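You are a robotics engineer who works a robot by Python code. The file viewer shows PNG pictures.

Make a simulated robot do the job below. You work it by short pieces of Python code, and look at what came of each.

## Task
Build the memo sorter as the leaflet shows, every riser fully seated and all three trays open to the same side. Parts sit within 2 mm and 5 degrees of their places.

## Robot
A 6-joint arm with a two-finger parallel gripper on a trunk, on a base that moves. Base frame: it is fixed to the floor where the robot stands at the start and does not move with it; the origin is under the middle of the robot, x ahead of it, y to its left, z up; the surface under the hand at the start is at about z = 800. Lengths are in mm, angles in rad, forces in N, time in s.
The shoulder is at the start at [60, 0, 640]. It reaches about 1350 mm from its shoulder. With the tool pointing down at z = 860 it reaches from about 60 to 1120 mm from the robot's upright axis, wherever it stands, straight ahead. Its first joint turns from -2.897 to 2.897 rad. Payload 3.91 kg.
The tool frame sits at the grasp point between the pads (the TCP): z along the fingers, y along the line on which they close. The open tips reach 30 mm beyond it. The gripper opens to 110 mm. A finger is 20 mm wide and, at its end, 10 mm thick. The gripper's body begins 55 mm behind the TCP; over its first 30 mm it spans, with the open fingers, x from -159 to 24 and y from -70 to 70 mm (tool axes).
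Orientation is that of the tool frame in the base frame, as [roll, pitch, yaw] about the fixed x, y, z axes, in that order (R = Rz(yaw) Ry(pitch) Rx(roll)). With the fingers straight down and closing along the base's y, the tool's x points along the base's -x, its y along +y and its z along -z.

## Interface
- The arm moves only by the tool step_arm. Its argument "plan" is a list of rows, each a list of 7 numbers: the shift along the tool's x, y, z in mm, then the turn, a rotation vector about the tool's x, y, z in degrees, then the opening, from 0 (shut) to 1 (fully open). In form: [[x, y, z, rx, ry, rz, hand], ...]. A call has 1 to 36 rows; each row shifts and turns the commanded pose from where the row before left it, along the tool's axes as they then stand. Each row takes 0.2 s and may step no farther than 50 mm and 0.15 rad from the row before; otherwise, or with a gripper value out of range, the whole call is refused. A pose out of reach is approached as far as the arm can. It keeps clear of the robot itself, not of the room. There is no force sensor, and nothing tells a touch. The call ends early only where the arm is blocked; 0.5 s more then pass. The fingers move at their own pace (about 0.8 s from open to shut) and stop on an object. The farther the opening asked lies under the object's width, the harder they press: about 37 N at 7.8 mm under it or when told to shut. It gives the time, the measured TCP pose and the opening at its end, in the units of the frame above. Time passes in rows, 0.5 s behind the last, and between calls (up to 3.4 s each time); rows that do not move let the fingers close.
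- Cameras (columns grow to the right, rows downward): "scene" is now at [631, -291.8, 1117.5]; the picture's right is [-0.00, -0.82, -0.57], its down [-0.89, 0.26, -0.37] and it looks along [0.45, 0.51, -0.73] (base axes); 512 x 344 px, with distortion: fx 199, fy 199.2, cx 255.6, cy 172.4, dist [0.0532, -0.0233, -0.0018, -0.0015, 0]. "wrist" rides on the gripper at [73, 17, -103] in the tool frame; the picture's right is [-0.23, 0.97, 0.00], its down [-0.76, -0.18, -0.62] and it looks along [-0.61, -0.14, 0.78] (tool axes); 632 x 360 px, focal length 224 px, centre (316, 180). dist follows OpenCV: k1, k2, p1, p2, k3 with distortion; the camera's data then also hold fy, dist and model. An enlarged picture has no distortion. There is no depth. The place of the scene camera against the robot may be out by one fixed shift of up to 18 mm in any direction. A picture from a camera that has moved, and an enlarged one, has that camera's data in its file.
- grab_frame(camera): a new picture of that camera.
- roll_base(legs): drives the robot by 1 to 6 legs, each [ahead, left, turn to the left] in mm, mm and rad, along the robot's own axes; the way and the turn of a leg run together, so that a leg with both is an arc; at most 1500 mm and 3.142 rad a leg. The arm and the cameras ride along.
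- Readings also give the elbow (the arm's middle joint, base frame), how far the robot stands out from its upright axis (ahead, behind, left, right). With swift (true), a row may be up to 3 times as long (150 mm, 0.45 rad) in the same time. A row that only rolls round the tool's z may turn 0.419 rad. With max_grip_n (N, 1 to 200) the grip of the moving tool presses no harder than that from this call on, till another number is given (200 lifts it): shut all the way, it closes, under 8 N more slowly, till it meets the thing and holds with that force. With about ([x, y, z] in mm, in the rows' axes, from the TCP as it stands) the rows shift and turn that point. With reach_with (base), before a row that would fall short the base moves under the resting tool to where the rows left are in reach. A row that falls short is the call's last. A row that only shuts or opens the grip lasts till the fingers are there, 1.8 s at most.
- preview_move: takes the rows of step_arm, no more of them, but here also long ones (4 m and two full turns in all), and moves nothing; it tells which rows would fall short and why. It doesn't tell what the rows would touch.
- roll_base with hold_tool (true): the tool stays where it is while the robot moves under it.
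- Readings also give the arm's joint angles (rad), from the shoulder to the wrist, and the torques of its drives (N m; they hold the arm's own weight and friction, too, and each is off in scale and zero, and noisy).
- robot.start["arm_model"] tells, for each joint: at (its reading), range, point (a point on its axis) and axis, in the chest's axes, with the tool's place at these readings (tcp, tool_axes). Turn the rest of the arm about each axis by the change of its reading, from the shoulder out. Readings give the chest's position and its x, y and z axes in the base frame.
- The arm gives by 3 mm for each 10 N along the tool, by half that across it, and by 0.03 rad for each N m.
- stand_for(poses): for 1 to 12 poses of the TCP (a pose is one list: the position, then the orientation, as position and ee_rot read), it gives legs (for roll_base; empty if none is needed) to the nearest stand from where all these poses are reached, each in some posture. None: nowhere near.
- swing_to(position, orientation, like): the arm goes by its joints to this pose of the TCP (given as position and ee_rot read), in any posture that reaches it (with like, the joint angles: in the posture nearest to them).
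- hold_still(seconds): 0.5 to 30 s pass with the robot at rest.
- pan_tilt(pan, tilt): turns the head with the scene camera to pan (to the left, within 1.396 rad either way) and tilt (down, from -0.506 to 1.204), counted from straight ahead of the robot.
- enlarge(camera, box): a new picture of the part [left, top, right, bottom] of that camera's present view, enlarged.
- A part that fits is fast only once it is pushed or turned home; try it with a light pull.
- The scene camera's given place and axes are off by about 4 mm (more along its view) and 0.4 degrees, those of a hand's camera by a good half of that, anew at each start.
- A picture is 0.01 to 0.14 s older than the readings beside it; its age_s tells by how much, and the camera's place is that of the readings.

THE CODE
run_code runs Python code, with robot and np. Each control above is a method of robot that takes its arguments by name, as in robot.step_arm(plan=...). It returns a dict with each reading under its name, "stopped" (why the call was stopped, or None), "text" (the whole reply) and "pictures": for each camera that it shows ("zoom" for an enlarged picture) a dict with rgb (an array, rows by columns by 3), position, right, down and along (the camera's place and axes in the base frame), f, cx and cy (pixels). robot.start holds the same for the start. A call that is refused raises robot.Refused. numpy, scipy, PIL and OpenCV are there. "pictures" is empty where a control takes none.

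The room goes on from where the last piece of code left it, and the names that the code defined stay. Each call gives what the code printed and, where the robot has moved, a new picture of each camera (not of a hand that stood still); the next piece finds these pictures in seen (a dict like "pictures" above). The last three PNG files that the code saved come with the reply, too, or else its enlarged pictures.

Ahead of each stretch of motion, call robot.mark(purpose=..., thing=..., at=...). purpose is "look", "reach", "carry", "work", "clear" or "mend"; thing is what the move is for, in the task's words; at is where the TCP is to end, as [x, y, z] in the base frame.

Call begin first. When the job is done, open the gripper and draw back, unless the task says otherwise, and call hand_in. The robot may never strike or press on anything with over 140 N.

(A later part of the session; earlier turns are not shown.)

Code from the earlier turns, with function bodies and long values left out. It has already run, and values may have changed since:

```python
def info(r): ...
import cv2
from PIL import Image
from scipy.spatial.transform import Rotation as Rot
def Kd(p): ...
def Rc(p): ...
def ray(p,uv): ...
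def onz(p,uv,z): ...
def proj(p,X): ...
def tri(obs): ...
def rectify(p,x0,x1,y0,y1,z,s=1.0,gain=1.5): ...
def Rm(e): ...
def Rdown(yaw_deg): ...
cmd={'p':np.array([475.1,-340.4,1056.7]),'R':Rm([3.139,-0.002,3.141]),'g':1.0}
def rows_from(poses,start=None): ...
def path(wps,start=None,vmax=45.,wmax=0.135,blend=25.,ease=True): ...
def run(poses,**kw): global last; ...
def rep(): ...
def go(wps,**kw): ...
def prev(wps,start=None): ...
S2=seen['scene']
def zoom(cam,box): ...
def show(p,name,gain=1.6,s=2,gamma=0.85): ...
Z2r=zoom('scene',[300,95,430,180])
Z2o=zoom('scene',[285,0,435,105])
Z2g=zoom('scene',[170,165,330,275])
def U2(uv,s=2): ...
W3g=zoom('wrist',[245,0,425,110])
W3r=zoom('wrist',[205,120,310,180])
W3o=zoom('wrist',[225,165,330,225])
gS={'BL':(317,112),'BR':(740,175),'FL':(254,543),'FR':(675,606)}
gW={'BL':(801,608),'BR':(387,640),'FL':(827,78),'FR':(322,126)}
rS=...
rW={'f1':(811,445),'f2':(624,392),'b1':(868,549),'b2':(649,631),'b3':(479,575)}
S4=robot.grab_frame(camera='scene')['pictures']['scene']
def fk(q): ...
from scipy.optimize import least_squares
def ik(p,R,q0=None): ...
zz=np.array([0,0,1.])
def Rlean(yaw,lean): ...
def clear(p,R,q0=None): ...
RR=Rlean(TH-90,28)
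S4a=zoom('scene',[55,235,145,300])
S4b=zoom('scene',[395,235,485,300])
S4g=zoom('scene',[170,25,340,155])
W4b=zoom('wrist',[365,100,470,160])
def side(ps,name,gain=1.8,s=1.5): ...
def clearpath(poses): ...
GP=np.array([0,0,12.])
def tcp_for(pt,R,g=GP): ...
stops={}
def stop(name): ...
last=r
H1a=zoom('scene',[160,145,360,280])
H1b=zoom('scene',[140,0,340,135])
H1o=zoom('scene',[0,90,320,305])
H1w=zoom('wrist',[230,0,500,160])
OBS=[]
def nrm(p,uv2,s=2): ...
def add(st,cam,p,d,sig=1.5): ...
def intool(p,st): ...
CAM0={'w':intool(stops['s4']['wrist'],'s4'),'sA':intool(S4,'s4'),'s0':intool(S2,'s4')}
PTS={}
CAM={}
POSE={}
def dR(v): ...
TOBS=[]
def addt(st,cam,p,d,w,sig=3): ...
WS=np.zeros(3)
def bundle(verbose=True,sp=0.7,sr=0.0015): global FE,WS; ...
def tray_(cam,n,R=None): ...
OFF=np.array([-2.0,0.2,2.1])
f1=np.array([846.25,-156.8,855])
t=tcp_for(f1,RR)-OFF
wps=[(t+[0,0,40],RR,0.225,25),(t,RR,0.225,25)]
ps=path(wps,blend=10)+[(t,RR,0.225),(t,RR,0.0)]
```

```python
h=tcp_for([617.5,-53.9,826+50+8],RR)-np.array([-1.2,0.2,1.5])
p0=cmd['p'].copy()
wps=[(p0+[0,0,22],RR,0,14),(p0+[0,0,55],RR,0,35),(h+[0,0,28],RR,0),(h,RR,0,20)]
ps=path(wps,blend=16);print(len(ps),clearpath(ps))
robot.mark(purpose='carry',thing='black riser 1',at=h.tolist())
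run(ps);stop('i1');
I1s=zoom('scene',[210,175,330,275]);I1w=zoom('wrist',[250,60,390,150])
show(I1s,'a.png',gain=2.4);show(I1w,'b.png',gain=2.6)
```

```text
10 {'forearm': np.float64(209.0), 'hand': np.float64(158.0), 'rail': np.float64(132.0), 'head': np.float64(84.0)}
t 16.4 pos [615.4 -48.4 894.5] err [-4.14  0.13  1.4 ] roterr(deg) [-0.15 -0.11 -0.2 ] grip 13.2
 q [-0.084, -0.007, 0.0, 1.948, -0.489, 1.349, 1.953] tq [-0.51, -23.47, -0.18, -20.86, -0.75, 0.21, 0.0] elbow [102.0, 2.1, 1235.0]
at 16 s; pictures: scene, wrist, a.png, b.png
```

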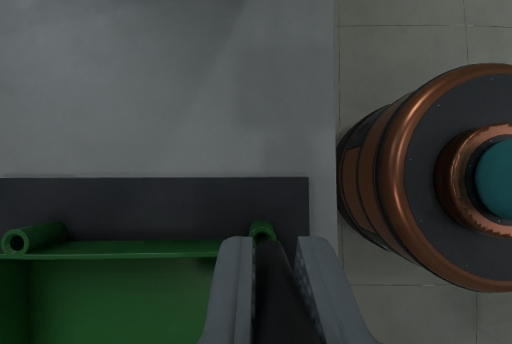

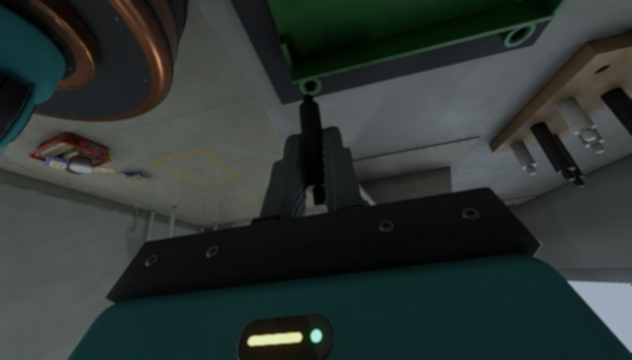

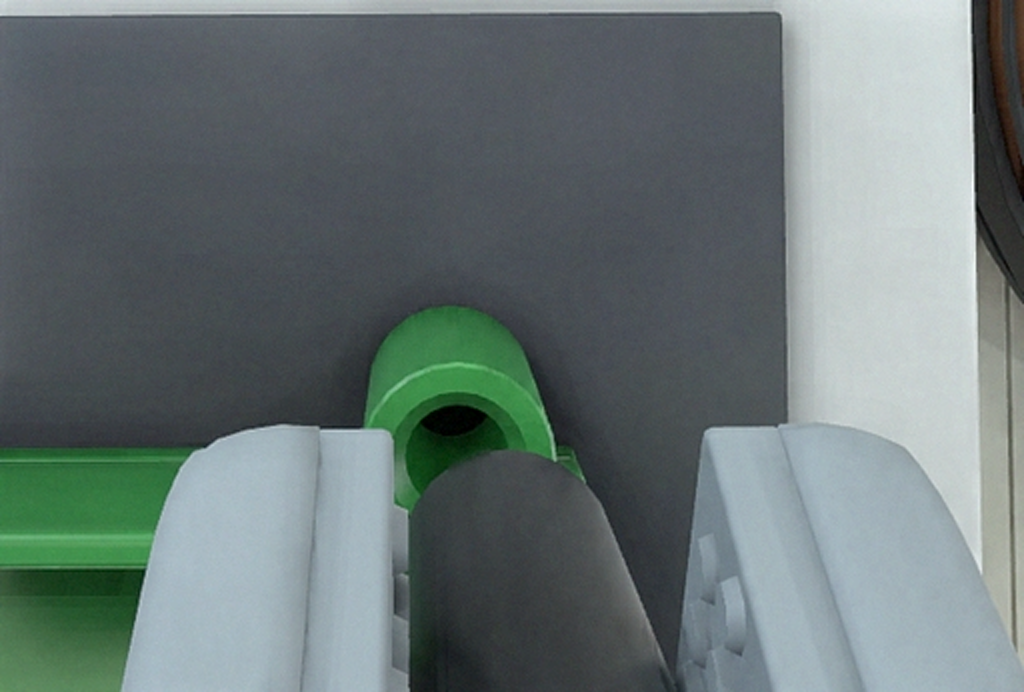

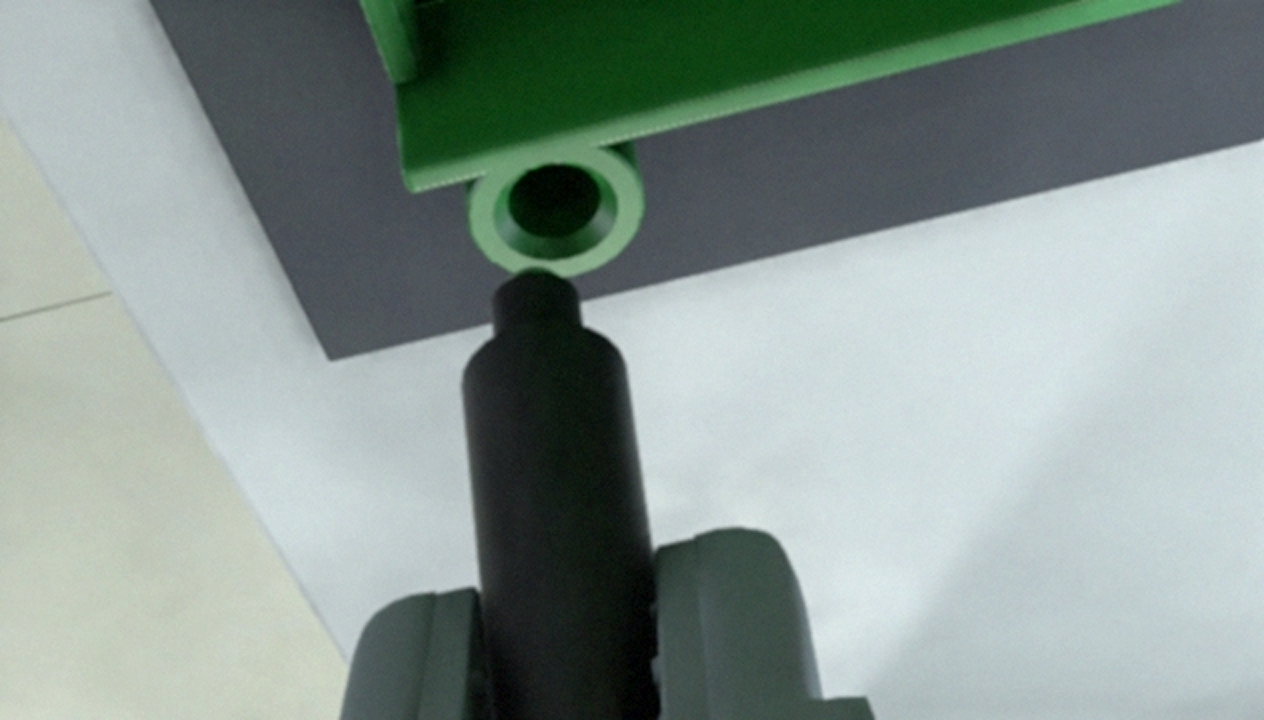

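```python
from scipy.ndimage import map_coordinates, gaussian_filter
def cpic(p,cam,pose):
    P,R=pose;C=CAM[cam];q=dict(p);q['position']=P+R@C[0]+(WS if cam!='w' else 0);M=R@C[1]
    q['right'],q['down'],q['along']=M[:,0],M[:,1],M[:,2]
    q['sm']=gaussian_filter(np.sqrt(p['rgb'].astype(float)+4),(1.0,1.0,0));return q
def pj(p,X):
    if 'dist' in p: return proj(p,X)
    Y=(np.atleast_2d(X)-p['position'])@np.array([p['right'],p['down'],p['along']]).T
    return Y[:,:2]/np.maximum(Y[:,2:],1e-3)*p['f']+[p['cx'],p['cy']]
def basis(n):
    n=n/np.linalg.norm(n);a=np.cross(n,[0,1,0.]);a/=np.linalg.norm(a);return a,np.cross(n,a),n
def circ(C,r,n=zz,a0=0,a1=360,k=48,ref=None):
    a,b,n=basis(np.array(n,float))
    if ref is not None: a=ref-n*(ref@n);a/=np.linalg.norm(a);b=np.cross(n,a)
    t=np.radians(np.linspace(a0,a1,k,endpoint=(a1-a0<360)))[:,None]
    return C+r*(np.cos(t)*a+np.sin(t)*b),(-np.sin(t)*a+np.cos(t)*b)
def sil(p,C,n,r,h0,h1,k=14):
    d=p['position']-C;d=d-n*(d@n);L=np.linalg.norm(d);d/=L;e=np.cross(n,d);c=r/L;s=np.sqrt(1-c*c);h=np.linspace(h0,h1,k)[:,None]
    return np.vstack([C+r*(c*d+sg*s*e)+h*n for sg in(1,-1)]),np.tile(n,(2*k,1))
def seg3(A,B,k=20):
    A=np.array(A,float);B=np.array(B,float);t=np.linspace(0,1,k)[:,None];return A+(B-A)*t,np.tile((B-A)/np.linalg.norm(B-A),(k,1))
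def cat(L): return np.vstack([l[0] for l in L]),np.vstack([l[1] for l in L])
def edgefit(model,x0,pics,prior=None,ranges=(8,5,3,2),minG=0.06):
    x=np.array(x0,float);x0=x.copy()
    for d in ranges:
        T=[]
        for i,p in enumerate(pics):
            X,Tg=model(x,p,i);uv=pj(p,X);t=pj(p,X+0.05*Tg)-uv;t/=np.linalg.norm(t,axis=1,keepdims=True)+1e-12;n=np.c_[-t[:,1],t[:,0]]
            s=np.arange(-d-1,d+1.01,0.25);Q=uv[:,None]+s[None,:,None]*n[:,None]
            V=np.mean([np.stack([map_coordinates(p['sm'][...,c],[Q[...,1]+o*t[:,1:2],Q[...,0]+o*t[:,0:1]],order=1,mode='nearest') for c in range(3)],-1) for o in(-1.5,0,1.5)],0)
            g=np.linalg.norm(V[:,4:]-V[:,:-4],axis=-1);ss=s[2:-2]
            j=np.argmax(g*np.exp(-0.5*(ss/(1.2*d))**2),1);gm=g[np.arange(len(j)),j]
            H,W=p['rgb'].shape[:2];ok=(gm>minG)&(j>0)&(j<len(ss)-1)&(uv[:,0]>3)&(uv[:,0]<W-4)&(uv[:,1]>3)&(uv[:,1]<H-4)
            T.append((uv+ss[j][:,None]*n,n,ok*np.minimum(gm/0.25,1)))
        def f(x):
            r=[((pj(p,model(x,p,i)[0])-T[i][0])*T[i][1]).sum(1)*T[i][2] for i,p in enumerate(pics)]
            if prior is not None: r.append((x-x0)/np.array(prior))
            return np.concatenate(r)
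        so=least_squares(f,x,loss='cauchy',f_scale=0.7);x=so.x
    w=np.concatenate([t[2] for t in T]);r=so.fun[:len(w)][w>0]
    return x,(round(float(np.median(abs(r))),2),int((abs(r)<1).sum()),len(w))
def overlay(p,Xs,name=None,gain=2.3,s=2):
    im=np.clip(255*(np.clip(p['rgb']*gain/255.,0,1))**0.85,0,255).astype(np.uint8);im=cv2.resize(im,None,fx=s,fy=s,interpolation=cv2.INTER_CUBIC)
    cols=[(255,0,0),(255,255,0),(0,255,255),(255,0,255),(0,0,255)]
    for i,X in enumerate(Xs):
        for u in (pj(p,X)+0.5)*s-0.5:
            if abs(u).max()<5000: cv2.circle(im,(int(round(u[0]*8)),int(round(u[1]*8))),10,cols[i%5],-1,cv2.LINE_AA,3)
    if name: Image.fromarray(im).save(name)
    return im
def hcat(ims,name):
    h=max(i.shape[0] for i in ims);Image.fromarray(np.hstack([np.pad(i,((0,h-i.shape[0]),(0,0),(0,0))) for i in ims])).save(name)
ps_=(stops['i1']['p'],stops['i1']['R'])
A=cpic(I1s,'sA',ps_);B=cpic(I1w,'w',ps_)
X,e=tri([(A,U2((461,455))),(B,U2((556,211)))]);print(X,e)
def msock(x,p,i): return cat([circ(x[:3],x[3]),circ(x[:3],x[4])])
xs,q=edgefit(msock,np.r_[X,8.5,6],[A,B],ranges=(4,3,2));print('socket',xs,q)
def axis(x): n=np.array([x[3],x[4],1.]);return n/np.linalg.norm(n)
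def mriser(x,p,i,hmax=16):
    n=axis(x);C=x[:3];ref=p['position']-C
    L=[sil(p,C,n,7,2,hmax if i else 12)]
    if i: L+=[sil(p,C,n,4,-7.5,-4,4),circ(C,7,n,40,80,6,ref),circ(C,7,n,-80,-40,6,ref),circ(C-8.5*n,4,n,30,80,5,ref),circ(C-8.5*n,4,n,-80,-30,5,ref)]
    else: L+=[circ(C,7,n,-75,75,24,ref)]
    return cat(L)
g0=ps_[0]+ps_[1]@GP-[0,0,40]
xr,q=edgefit(mriser,np.r_[g0,0,0],[A,B],prior=[3,3,3,0.02,0.02]);print('riser',xr,q,'expected',g0)
tip=xr[:3]-10*axis(xr);print('socket - tip',xs[:3]-tip)
overlay(A,[msock(xs,A,0)[0],mriser(xr,A,0)[0]],'a.png');overlay(B,[msock(xs,B,1)[0],mriser(xr,B,1)[0]],'b.png');
```

```text
[617.24 -55.69 824.45] [0.1901503905218253, 0.19015039052170363]
socket [617.44 -55.38 824.88   7.93   5.55] (0.25, 130, 192)
riser [614.6  -54.6  844.03  -0.01  -0.01] (0.25, 89, 110) expected [614.56 -54.   843.92]
socket - tip [ 2.77 -0.83 -9.15]
at 16 s; pictures: a.png, b.png
```

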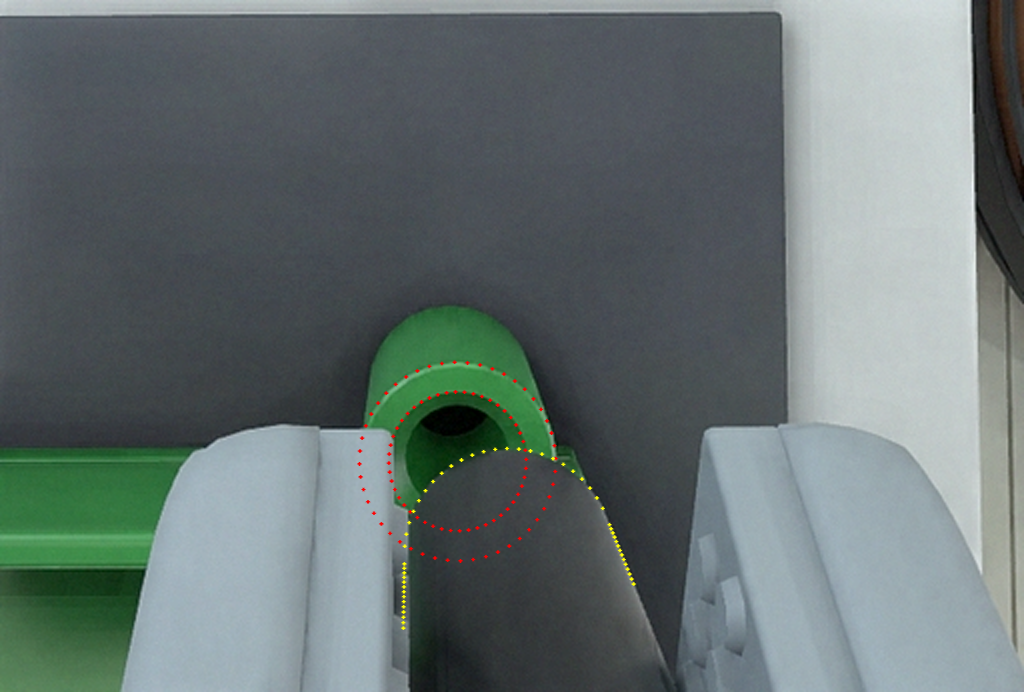

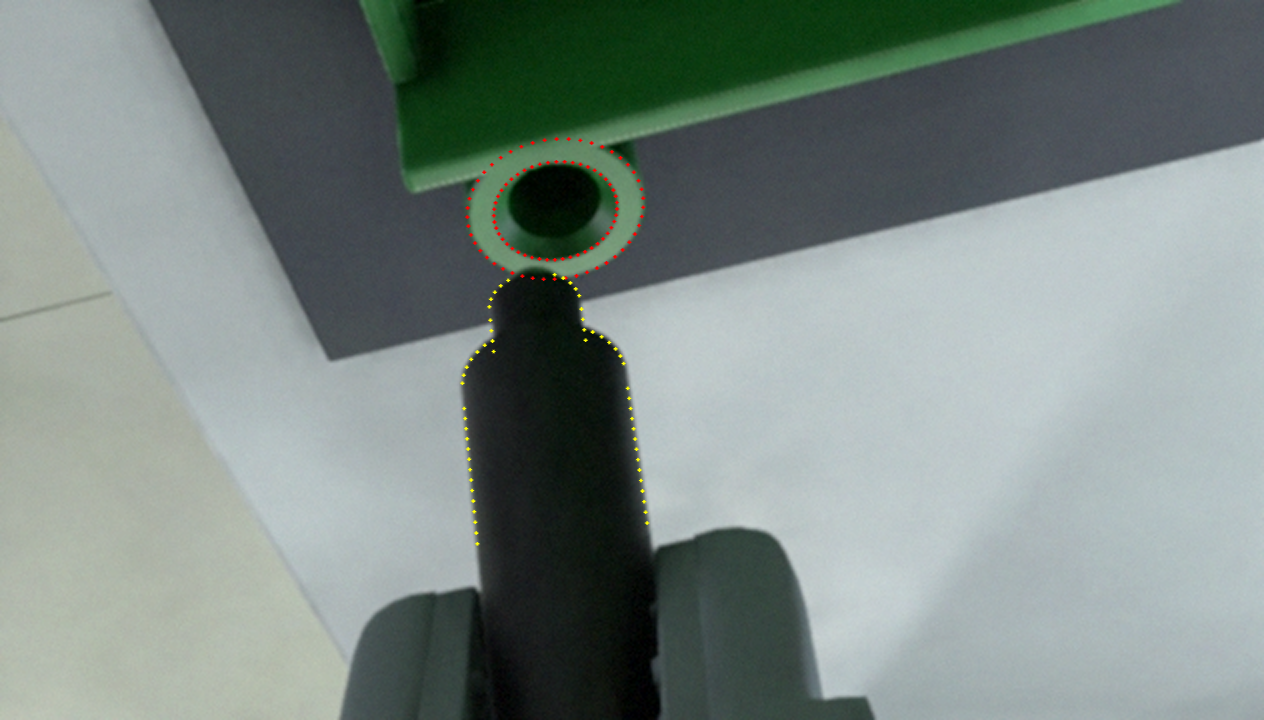

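```python
def pressvec(R,F):
    C=R@np.diag([0.15,0.15,0.3])@R.T;return -C@zz*F
def force(base):
    q=np.array(last['joint angles']);t,R,pts=fk(q);d=np.array(last['joint torques'])-np.array(base)
    return [round(d[1]/np.hypot(*(t-pts[1])[:2])*1000,1),round(d[3]/np.hypot(*(t-pts[3])[:2])*1000,1)]
d=xs[:3]-tip;p0=cmd['p'].copy();seat=p0+d-[0,0,10]
ps=[(p0+[d[0]*.7,d[1]*.7,-2.5],RR,0),(p0+[d[0],d[1],-5.5],RR,0),(p0+d+[0,0,1],RR,0),(p0+d-[0,0,2],RR,0),(p0+d-[0,0,5],RR,0),(p0+d-[0,0,8],RR,0),(seat+pressvec(RR,4),RR,0),(seat+pressvec(RR,14),RR,0),(seat+pressvec(RR,22),RR,0)]
robot.mark(purpose='work',thing='black riser 1 into the green tray',at=seat.tolist())
run(ps);stop('p1');print('force',force(stops['i1']['tq']),'moved',np.array(last['position'])-stops['i1']['p'],'to seat',seat-p0)
P1s=zoom('scene',[210,175,330,275]);P1w=zoom('wrist',[250,60,390,150])
show(P1s,'a.png',gain=2.4);show(P1w,'b.png',gain=2.6)
```

```text
t 18.3 pos [619.1 -50.  876.2] err [-3.01  0.72  8.13] roterr(deg) [-0.14 -0.01 -0.14] grip 13.2
 q [-0.08, 0.01, 0.0, 1.965, -0.494, 1.318, 1.967] tq [-0.46, -17.52, 0.38, -14.27, 0.11, -0.74, 0.07] elbow [111.2, 2.8, 1231.8]
force [np.float64(10.6), np.float64(12.9)] moved [  3.7  -1.6 -18.3] to seat [  2.77  -0.83 -19.15]
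at 18 s; pictures: scene, wrist, a.png, b.png
```

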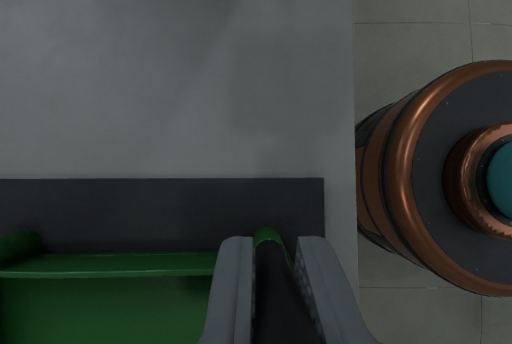

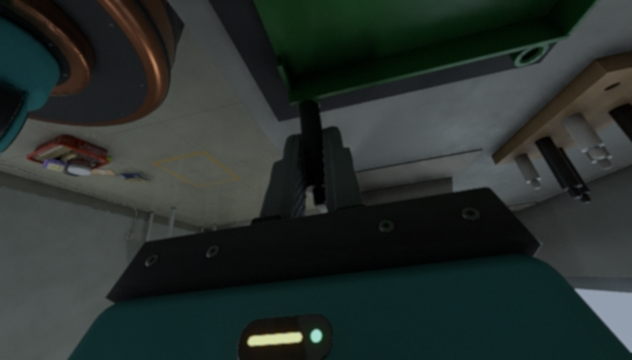

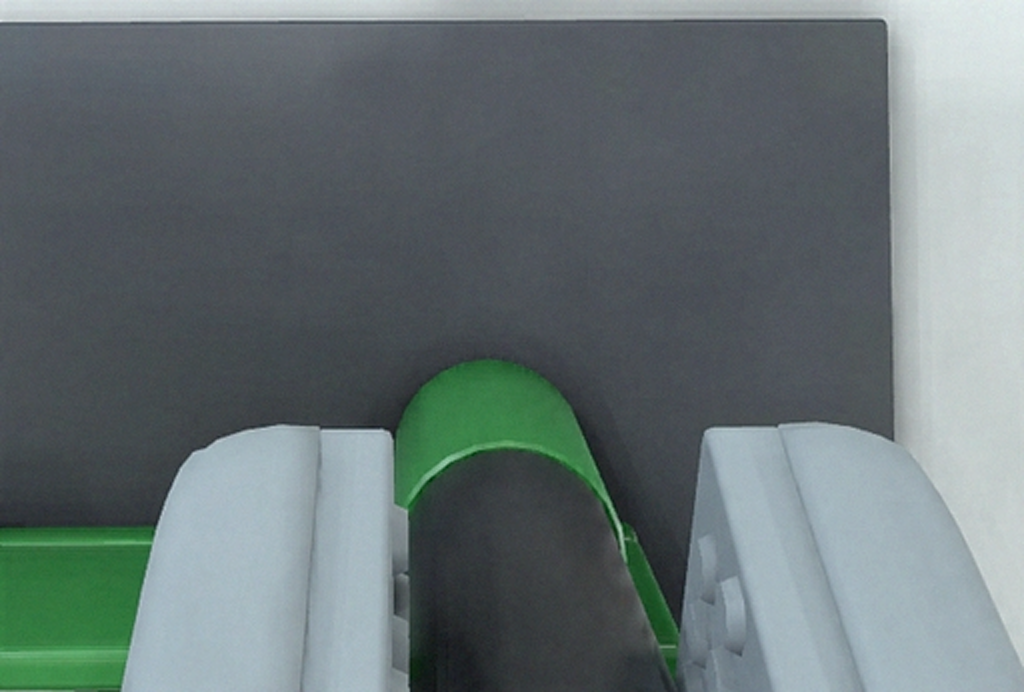

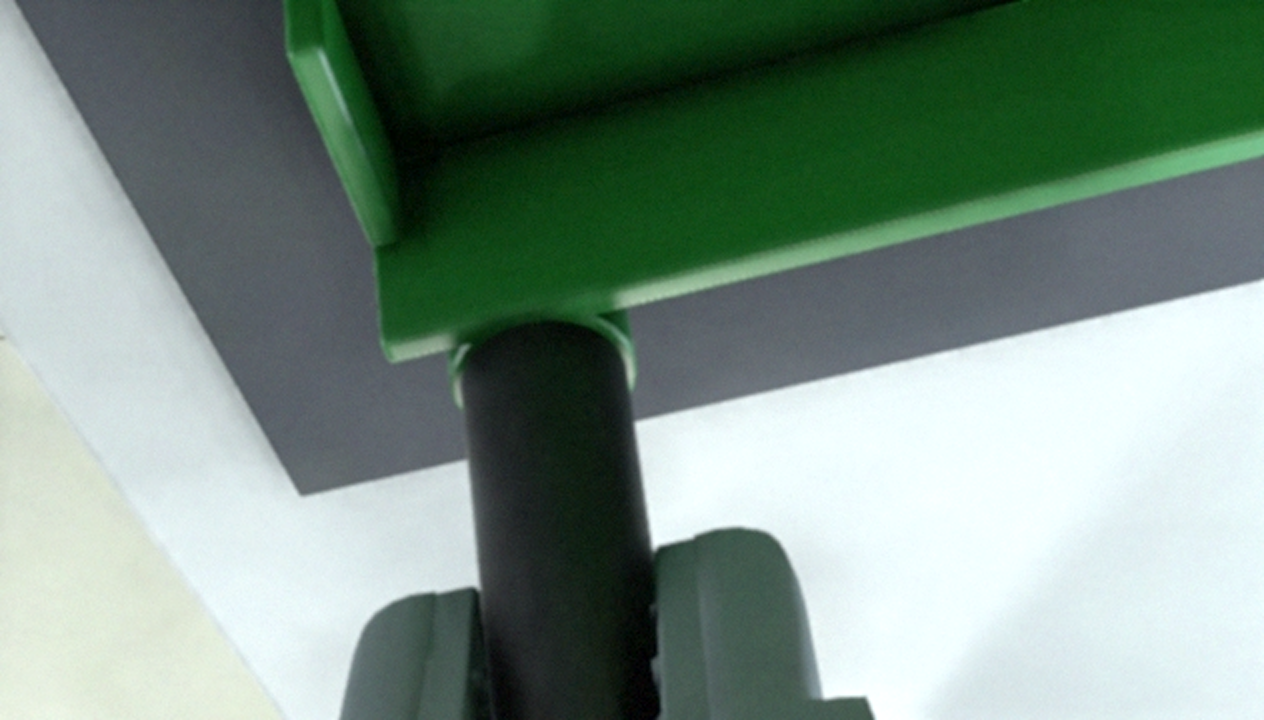

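```python
def seatcheck(st,zs,zw,xr_tool,name=True,hmax=16):
    ps_=(stops[st]['p'],stops[st]['R']);A=cpic(zs,'sA',ps_);B=cpic(zw,'w',ps_)
    C0=ps_[0]+ps_[1]@xr_tool
    def mr(x,p,i):
        n=axis(x);C=x[:3];ref=p['position']-C
        return cat([sil(p,C,n,7,3,hmax if i else 12),circ(C,7,n,-70,70,24,ref)])
    xr,q=edgefit(mr,np.r_[C0,0,0],[A,B],prior=[2,2,2,0.02,0.02],ranges=(3,2,2))
    def ms(x,p,i):
        ref=p['position']-x[:3]
        return cat([circ(x[:3],8,zz,-70,70,24,ref)] if i==0 else [circ(x[:3],8,zz,60,110,10,ref),circ(x[:3],8,zz,-110,-60,10,ref)])
    xs,q2=edgefit(ms,xr[:3],[A,B],prior=[1,1,2],ranges=(3,2,2))
    print('riser',xr,q,'slip',xr[:3]-C0,'socket',xs,q2,'shoulder-socket',xr[:3]-xs)
    if name: hcat([overlay(A,[ms(xs,A,0)[0],mr(xr,A,0)[0]],s=2)[250:,250:800],overlay(B,[ms(xs,B,1)[0],mr(xr,B,1)[0]],s=2)[150:600,300:800]],'a.png')
    return xr,xs
xr_tool=stops['i1']['R'].T@(xr[:3]-stops['i1']['p']);print(xr_tool)
seatcheck('p1',P1s,P1w,xr_tool);
```

```text
[18.29  0.05 47.46]
riser [618.15 -56.2  825.26  -0.01  -0.02] (0.37, 74, 104) slip [-0.07 -0.01 -0.46] socket [618.37 -55.67 825.47] (0.28, 24, 44) shoulder-socket [-0.21 -0.53 -0.2 ]
at 18 s; pictures: a.png
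```

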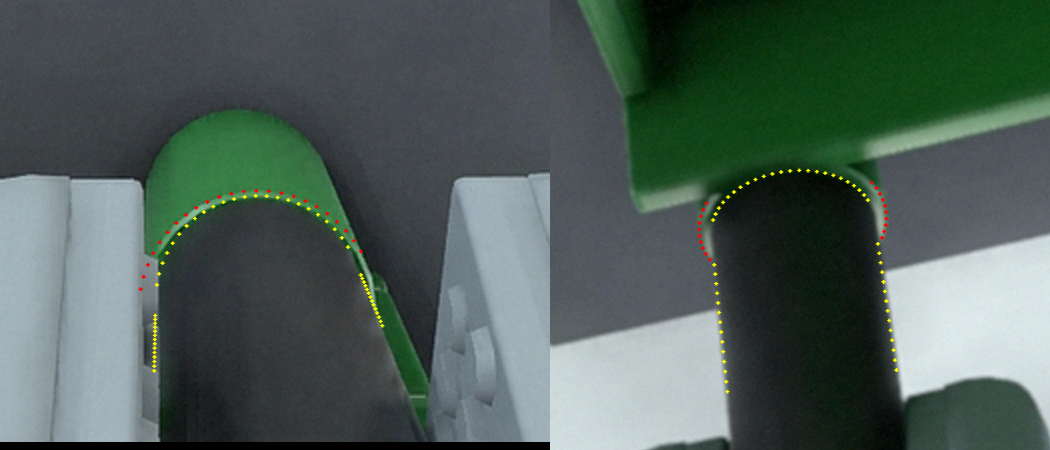

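```python
robot.mark(purpose='work',thing='black riser 1, light pull',at=(seat+[0,0,2.5]).tolist())
run([(seat+pressvec(RR,8),RR,0),(seat+[0,0,0.5],RR,0),(seat+[0,0,2.5],RR,0)]);stop('u1');print('force',force(stops['i1']['tq']))
U1s=zoom('scene',[210,175,330,275]);U1w=zoom('wrist',[250,60,390,150])
seatcheck('u1',U1s,U1w,xr_tool);
```

```text
t 19.3 pos [619.6 -49.1 878.7] err [-2.71  0.26  2.25] roterr(deg) [-0.15 -0.11 -0.2 ] grip 13.2
 q [-0.08, 0.007, 0.0, 1.963, -0.492, 1.321, 1.965] tq [-0.57, -24.69, 0.13, -20.69, -0.82, 0.49, 0.12] elbow [110.6, 4.4, 1232.6]
force [np.float64(-2.2), np.float64(0.3)]
riser [618.79 -55.13 827.91  -0.01  -0.03] (0.25, 83, 104) slip [-0.01  0.17 -0.31] socket [619.11 -55.21 827.11] (0.63, 31, 44) shoulder-socket [-0.32  0.09  0.81]
at 19 s; pictures: scene, wrist, a.png
```

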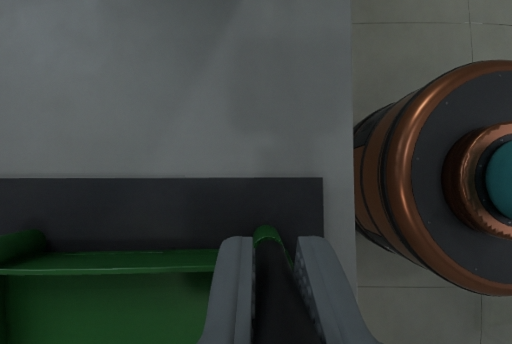

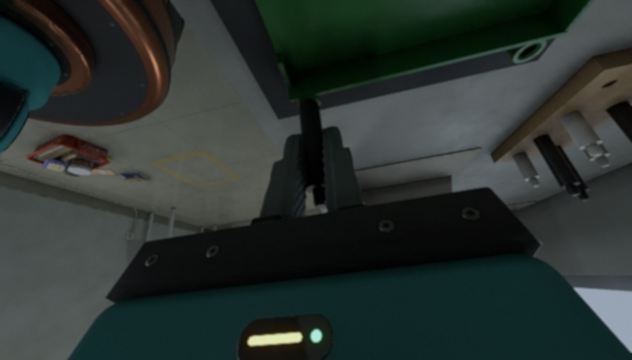

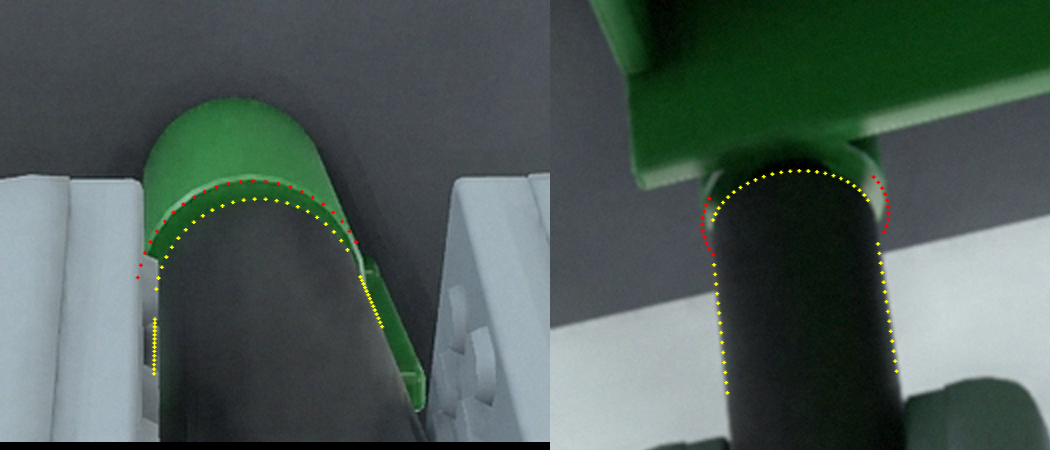

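```python
show(U1s,'a.png',gain=2.4);show(U1w,'b.png',gain=2.6)
def jac_force(base,st=None):
    s=last if st is None else {'joint angles':stops[st]['q'],'joint torques':stops[st]['tq']}
    q=np.array(s['joint angles']);t,R,_=fk(q);c=t+R@np.array([18,0,47.]);J=[]
    for i in range(7):
        dq=np.zeros(7);dq[i]=1e-4;t2,R2,_=fk(q+dq);J.append((t2+R2@np.array([18,0,47.])-c)/1e-4/1000)
    J=np.array(J);d=np.array(s['joint torques'])-np.array(base);w=np.array([1/.4,1/.5,0,1/.4,1/.12,1/.12,1/.08])
    return -np.linalg.lstsq(J*w[:,None],d*w,rcond=None)[0]
print('force on tool p1',jac_force(stops['i1']['tq'],'p1'),'u1',jac_force(stops['i1']['tq'],'u1'))
for st,zs,zw,a,b,c in (('i1',I1s,I1w,(781,13),(330,359),(413,191)),('p1',P1s,P1w,(886,19),(301,495),(391,361))):
    ps_=(stops[st]['p'],stops[st]['R']);A=cpic(zs,'sA',ps_);B=cpic(zw,'w',ps_)
    m,e=tri([(A,U2(a)),(B,U2(b))]);print(st,'mat corner',m,e,'wall corner rel',onz(B,U2(c),m[2]+24)-m)
```

```text
force on tool p1 [-1.47  0.67 12.54] u1 [ 1.1   0.   -1.13]
i1 mat corner [579.3  -86.23 800.28] [0.13190168094311966, 0.13190168094323104] wall corner rel [27.56 38.06 24.  ]
p1 mat corner [579.02 -86.46 801.17] [0.06343947637637927, 0.06343947637649475] wall corner rel [28.59 37.98 24.  ]
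at 19 s; pictures: a.png, b.png
```

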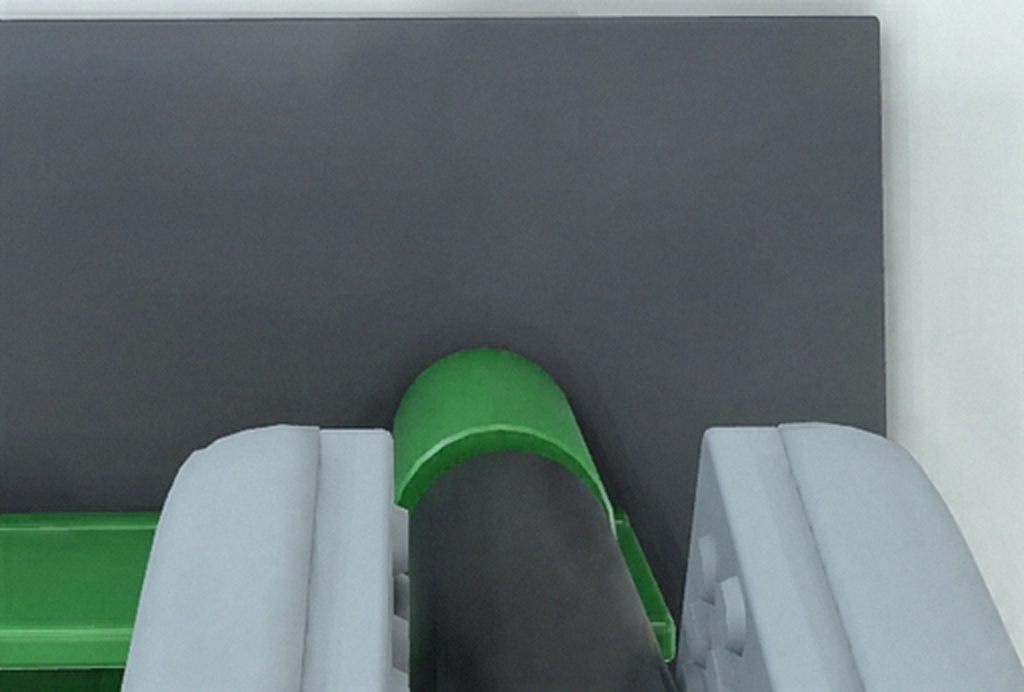

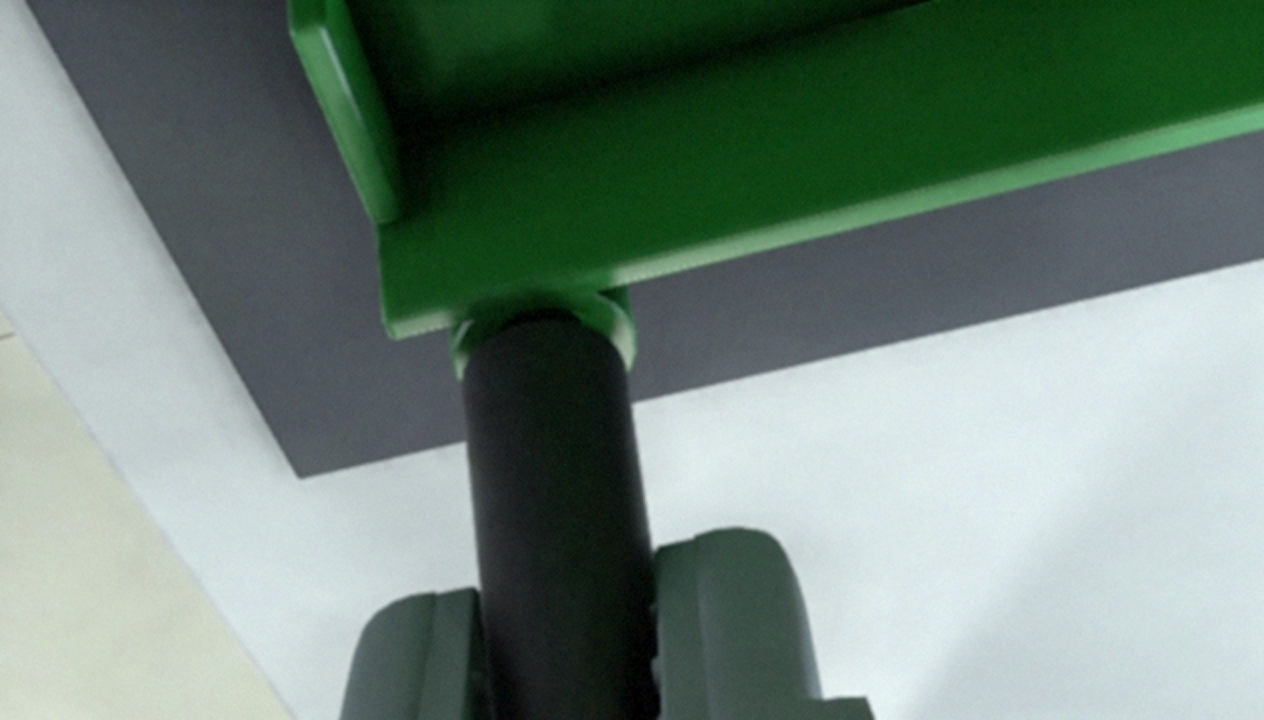

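```python
def pressvec(R,F):
    C=R@np.diag([0.15,0.15,0.3])@R.T;return -(C@zz+0.23*zz)*F
robot.mark(purpose='mend',thing='black riser 1, press home again',at=seat.tolist())
seq=[seat+[0,0,7],seat+[0,0,12],seat+[0,0,12],seat+[0,0,8],seat+[0,0,3],seat+pressvec(RR,4),seat+pressvec(RR,15),seat+pressvec(RR,26),seat+pressvec(RR,35)]
run([(p,RR,0) for p in seq]);stop('p1b');print('force',jac_force(stops['i1']['tq']))
P1s=zoom('scene',[210,175,330,275]);P1w=zoom('wrist',[250,60,390,150])
seatcheck('p1b',P1s,P1w,xr_tool);
```

```text
t 21.7 pos [620.  -50.7 873.6] err [-1.99  0.82 17.05] roterr(deg) [-0.68 -0.13 -0.2 ] grip 13.3
 q [-0.082, 0.016, 0.0, 1.969, -0.503, 1.312, 1.976] tq [-1.17, -2.42, -0.08, -0.86, 2.75, -1.7, 0.06] elbow [115.7, 5.4, 1232.2]
force [-1.1  -0.03 39.38]
riser [619.1  -56.96 823.57  -0.03  -0.08] (0.45, 78, 104) slip [-0.12  0.4   0.39] socket [618.86 -56.63 824.25] (0.62, 22, 44) shoulder-socket [ 0.24 -0.34 -0.67]
at 22 s; pictures: scene, wrist, a.png
```

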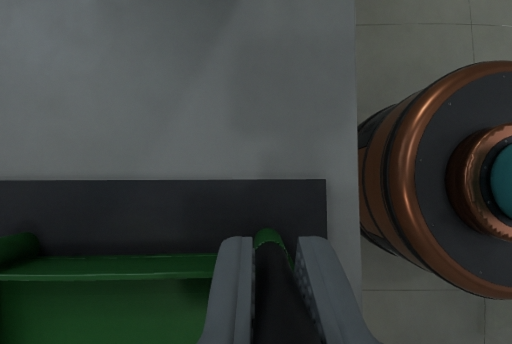

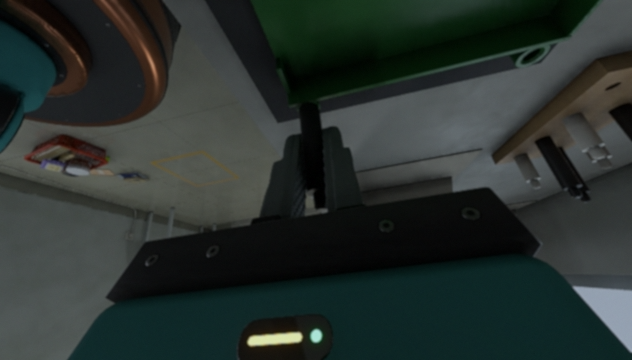

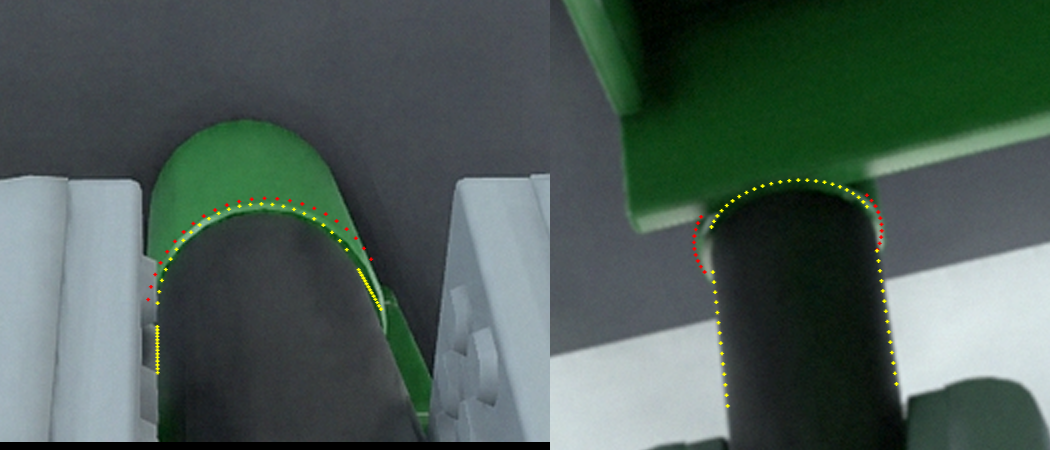

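```python
robot.mark(purpose='work',thing='black riser 1, light pull',at=(seat+[0,0,1]).tolist())
run([(seat+pressvec(RR,22),RR,0),(seat+pressvec(RR,9),RR,0),(seat+[0,0,-1],RR,0),(seat+[0,0,1],RR,0)]);stop('u1b');print('force',jac_force(stops['i1']['tq']))
U1s=zoom('scene',[210,175,330,275]);U1w=zoom('wrist',[250,60,390,150])
show(U1s,'a.png',gain=2.4);show(U1w,'b.png',gain=2.6)
```

```text
t 23.0 pos [620.4 -48.2 877.7] err [-1.91  1.16  2.75] roterr(deg) [-0.14 -0.06 -0.05] grip 13.1
 q [-0.082, 0.009, 0.0, 1.963, -0.492, 1.321, 1.967] tq [0.09, -24.71, -0.16, -20.77, -0.68, 0.41, 0.08] elbow [112.7, 1.4, 1233.3]
force [ 0.95  0.06 -0.85]
at 23 s; pictures: scene, wrist, a.png, b.png
```

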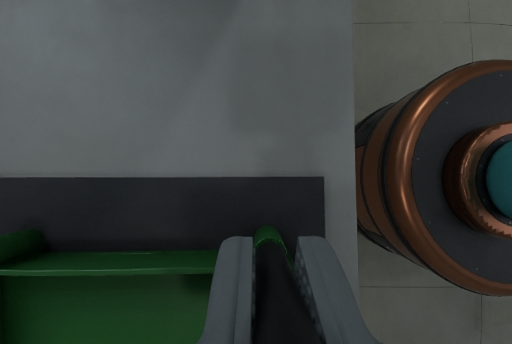

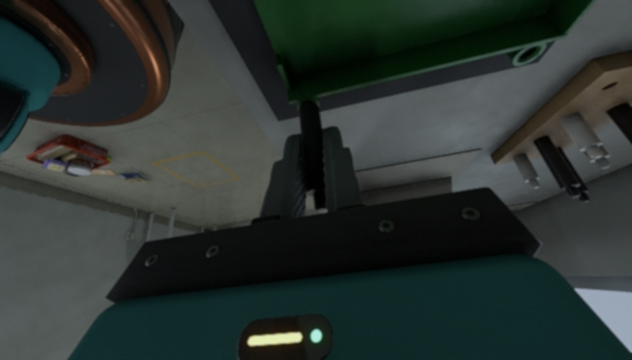

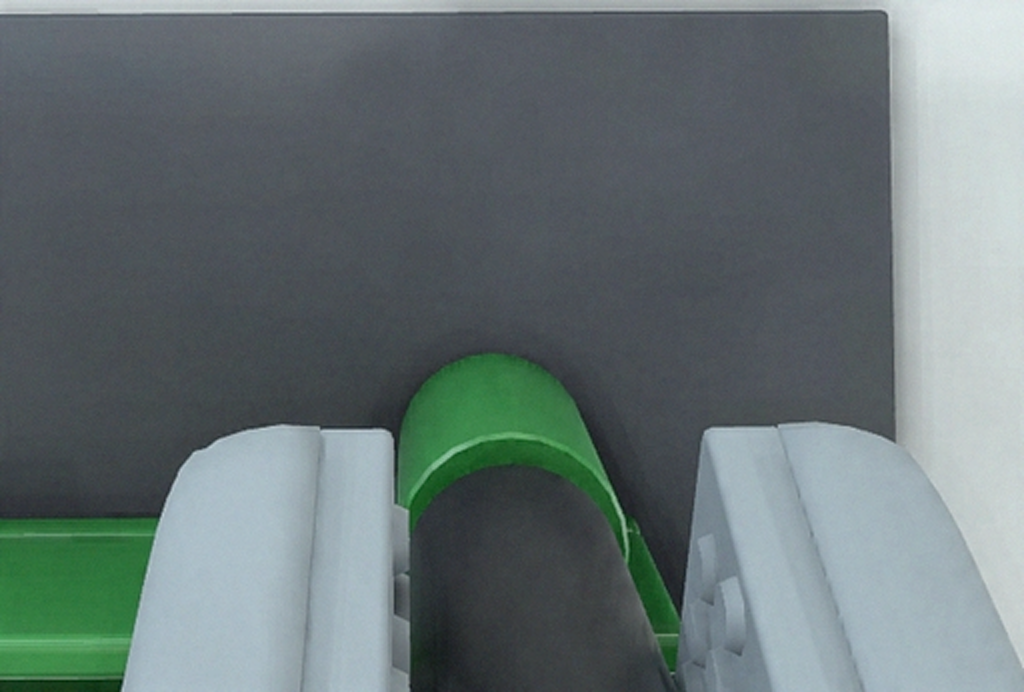

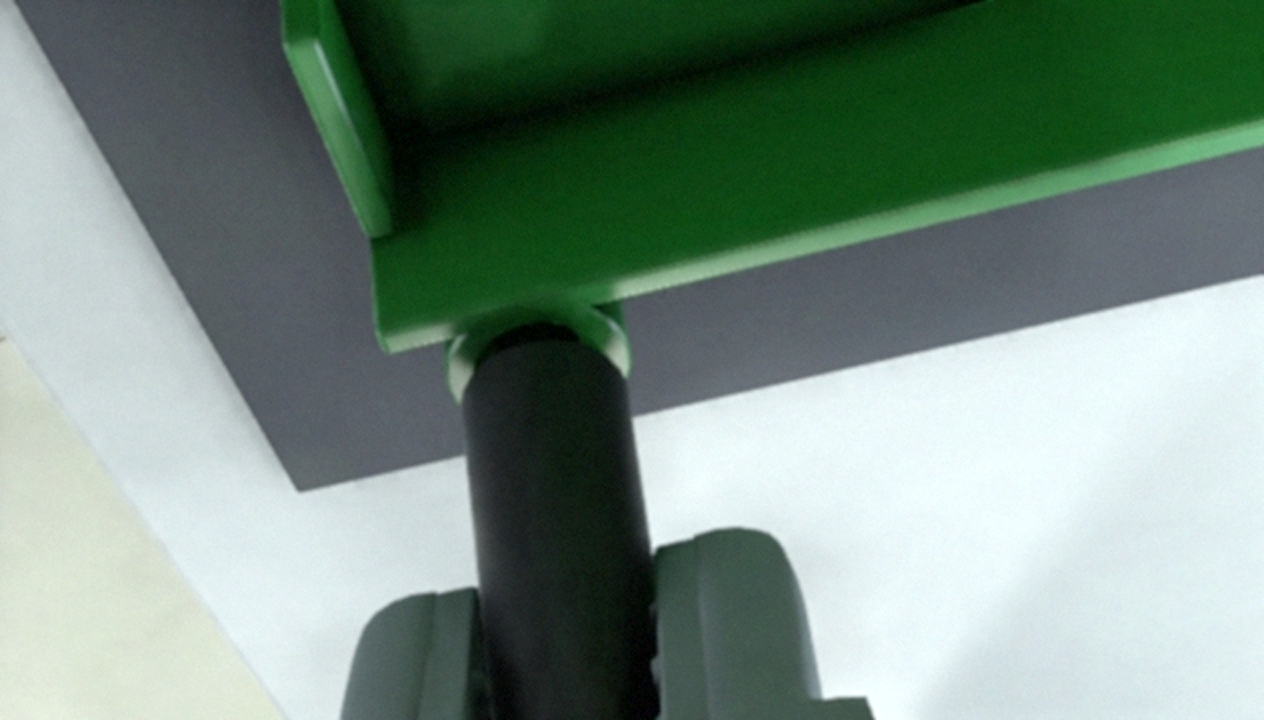

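```python
OP=0.235
s1=cmd['p']-[0,0,3.3]
robot.mark(purpose='work',thing='black riser 1, seat it',at=s1.tolist())
run([(s1+[0,0,0.5],RR,0),(s1+pressvec(RR,6),RR,0),(s1+pressvec(RR,9),RR,0),(s1+pressvec(RR,2),RR,0),(s1+pressvec(RR,2),RR,OP)])
stop('r1');R1s=zoom('scene',[210,175,330,275]);R1w=zoom('wrist',[250,60,390,150])
hcat([overlay(R1s,[])[200:,200:850],overlay(R1w,[])[100:650,250:850]],'a.png')
```

```text
t 24.4 pos [620.3 -49.  873. ] err [-1.99  0.49  2.35] roterr(deg) [-0.32 -0.08 -0.14] grip 26.4
 q [-0.082, 0.01, 0.0, 1.97, -0.497, 1.314, 1.974] tq [-0.57, -24.09, 0.16, -20.55, -0.67, 0.44, -0.03] elbow [113.5, 3.5, 1232.6]
at 24 s; pictures: scene, wrist, a.png
```

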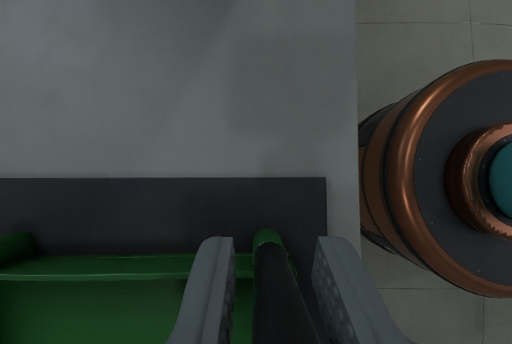

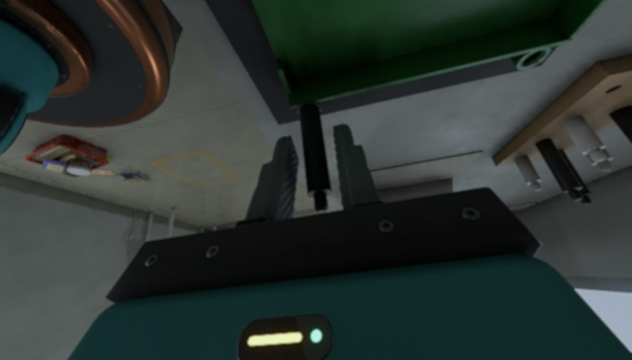

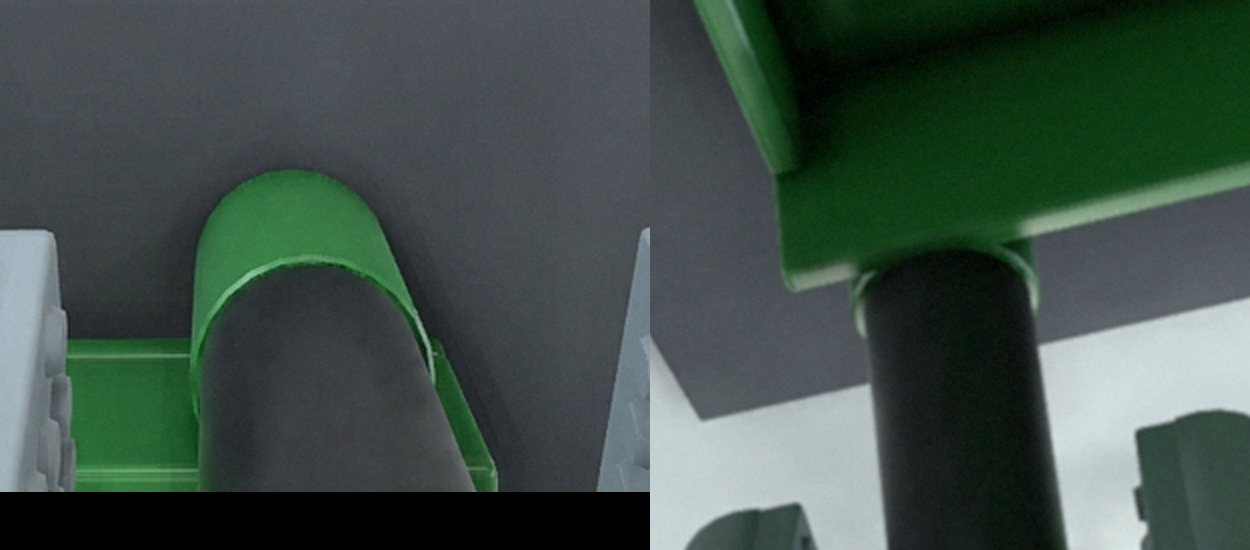

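```python
OFF=np.array([-2.4,0.1,2.2])
def reach(name,pt,zc,rise=60,R=None,g=GP,op=OP):
    R=RR if R is None else R
    p0=cmd['p'].copy();t=tcp_for(pt,R,g)-OFF;up=max(p0[2]+rise,zc)
    wps=[([p0[0],p0[1],up+12],R,op,35),([t[0],t[1],max(zc,t[2]+60)+12],R,op),(t+[0,0,25],R,op,30),(t,R,op,18)]
    ps=path(wps,blend=22);print(len(ps),clearpath(ps))
    k=next(i for i,p in enumerate(ps) if np.hypot(*(p[0]-p0)[:2])>8)
    robot.mark(purpose='reach',thing=name,at=t.tolist())
    return ps+[(t,R,op),(t,R,0.0)]
ps=reach('black riser 2',[879.75,-202.5,855],935)
for p in ps: print(p[0])
```

```text
13 {'forearm': np.float64(172.0), 'hand': np.float64(139.0), 'rail': np.float64(105.0), 'head': np.float64(61.0)}
[622.29 -49.49 890.24]
[622.29 -49.49 923.39]
[640.17 -59.6  946.97]
[678.   -81.01 947.  ]
[ 715.87 -102.44  947.  ]
[ 753.73 -123.87  947.  ]
[ 791.6 -145.3  947. ]
[ 829.46 -166.73  947.  ]
[ 866.75 -187.84  946.84]
[ 882.96 -197.01  926.43]
[ 882.99 -197.03  897.41]
[ 882.99 -197.03  878.4 ]
[ 882.99 -197.03  863.4 ]
[ 882.99 -197.03  863.4 ]
[ 882.99 -197.03  863.4 ]
at 24 s; pictures: none, as the robot has not moved
```

```python
def reach(name,pt,z1,z2,R=None,g=GP,op=OP):
    R=RR if R is None else R
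    p0=cmd['p'].copy();t=tcp_for(pt,R,g)-OFF
    wps=[([p0[0],p0[1],z1],R,op,32),([t[0],t[1],z2],R,op),(t+[0,0,z2-t[2]-30],R,op,28),(t,R,op,18)]
    ps=path(wps,blend=20);print(len(ps),clearpath(ps))
    k=next(i for i,p in enumerate(ps) if np.hypot(*(p[0]-p0)[:2])>3)
    robot.mark(purpose='reach',thing=name,at=t.tolist())
    return ps+[(t,R,op),(t,R,0.0)]
ps=reach('black riser 2',[879.75,-202.5,855],960,948)
run(ps);stop('g2');
```

```text
14 {'forearm': np.float64(172.0), 'hand': np.float64(138.0), 'rail': np.float64(104.0), 'head': np.float64(62.0)}
t 28.5 pos [ 882.4 -196.8  866.3] err [-0.59  0.23  2.9 ] roterr(deg) [-0.31  0.02 -0.08] grip 13.3
 q [0.12, 0.443, 0.0, 1.4, -0.508, 1.34, 1.733] tq [-1.06, -49.87, 0.38, -21.79, -0.76, 0.1, 0.1] elbow [357.2, -32.7, 1153.5]
at 29 s; pictures: scene, wrist
```

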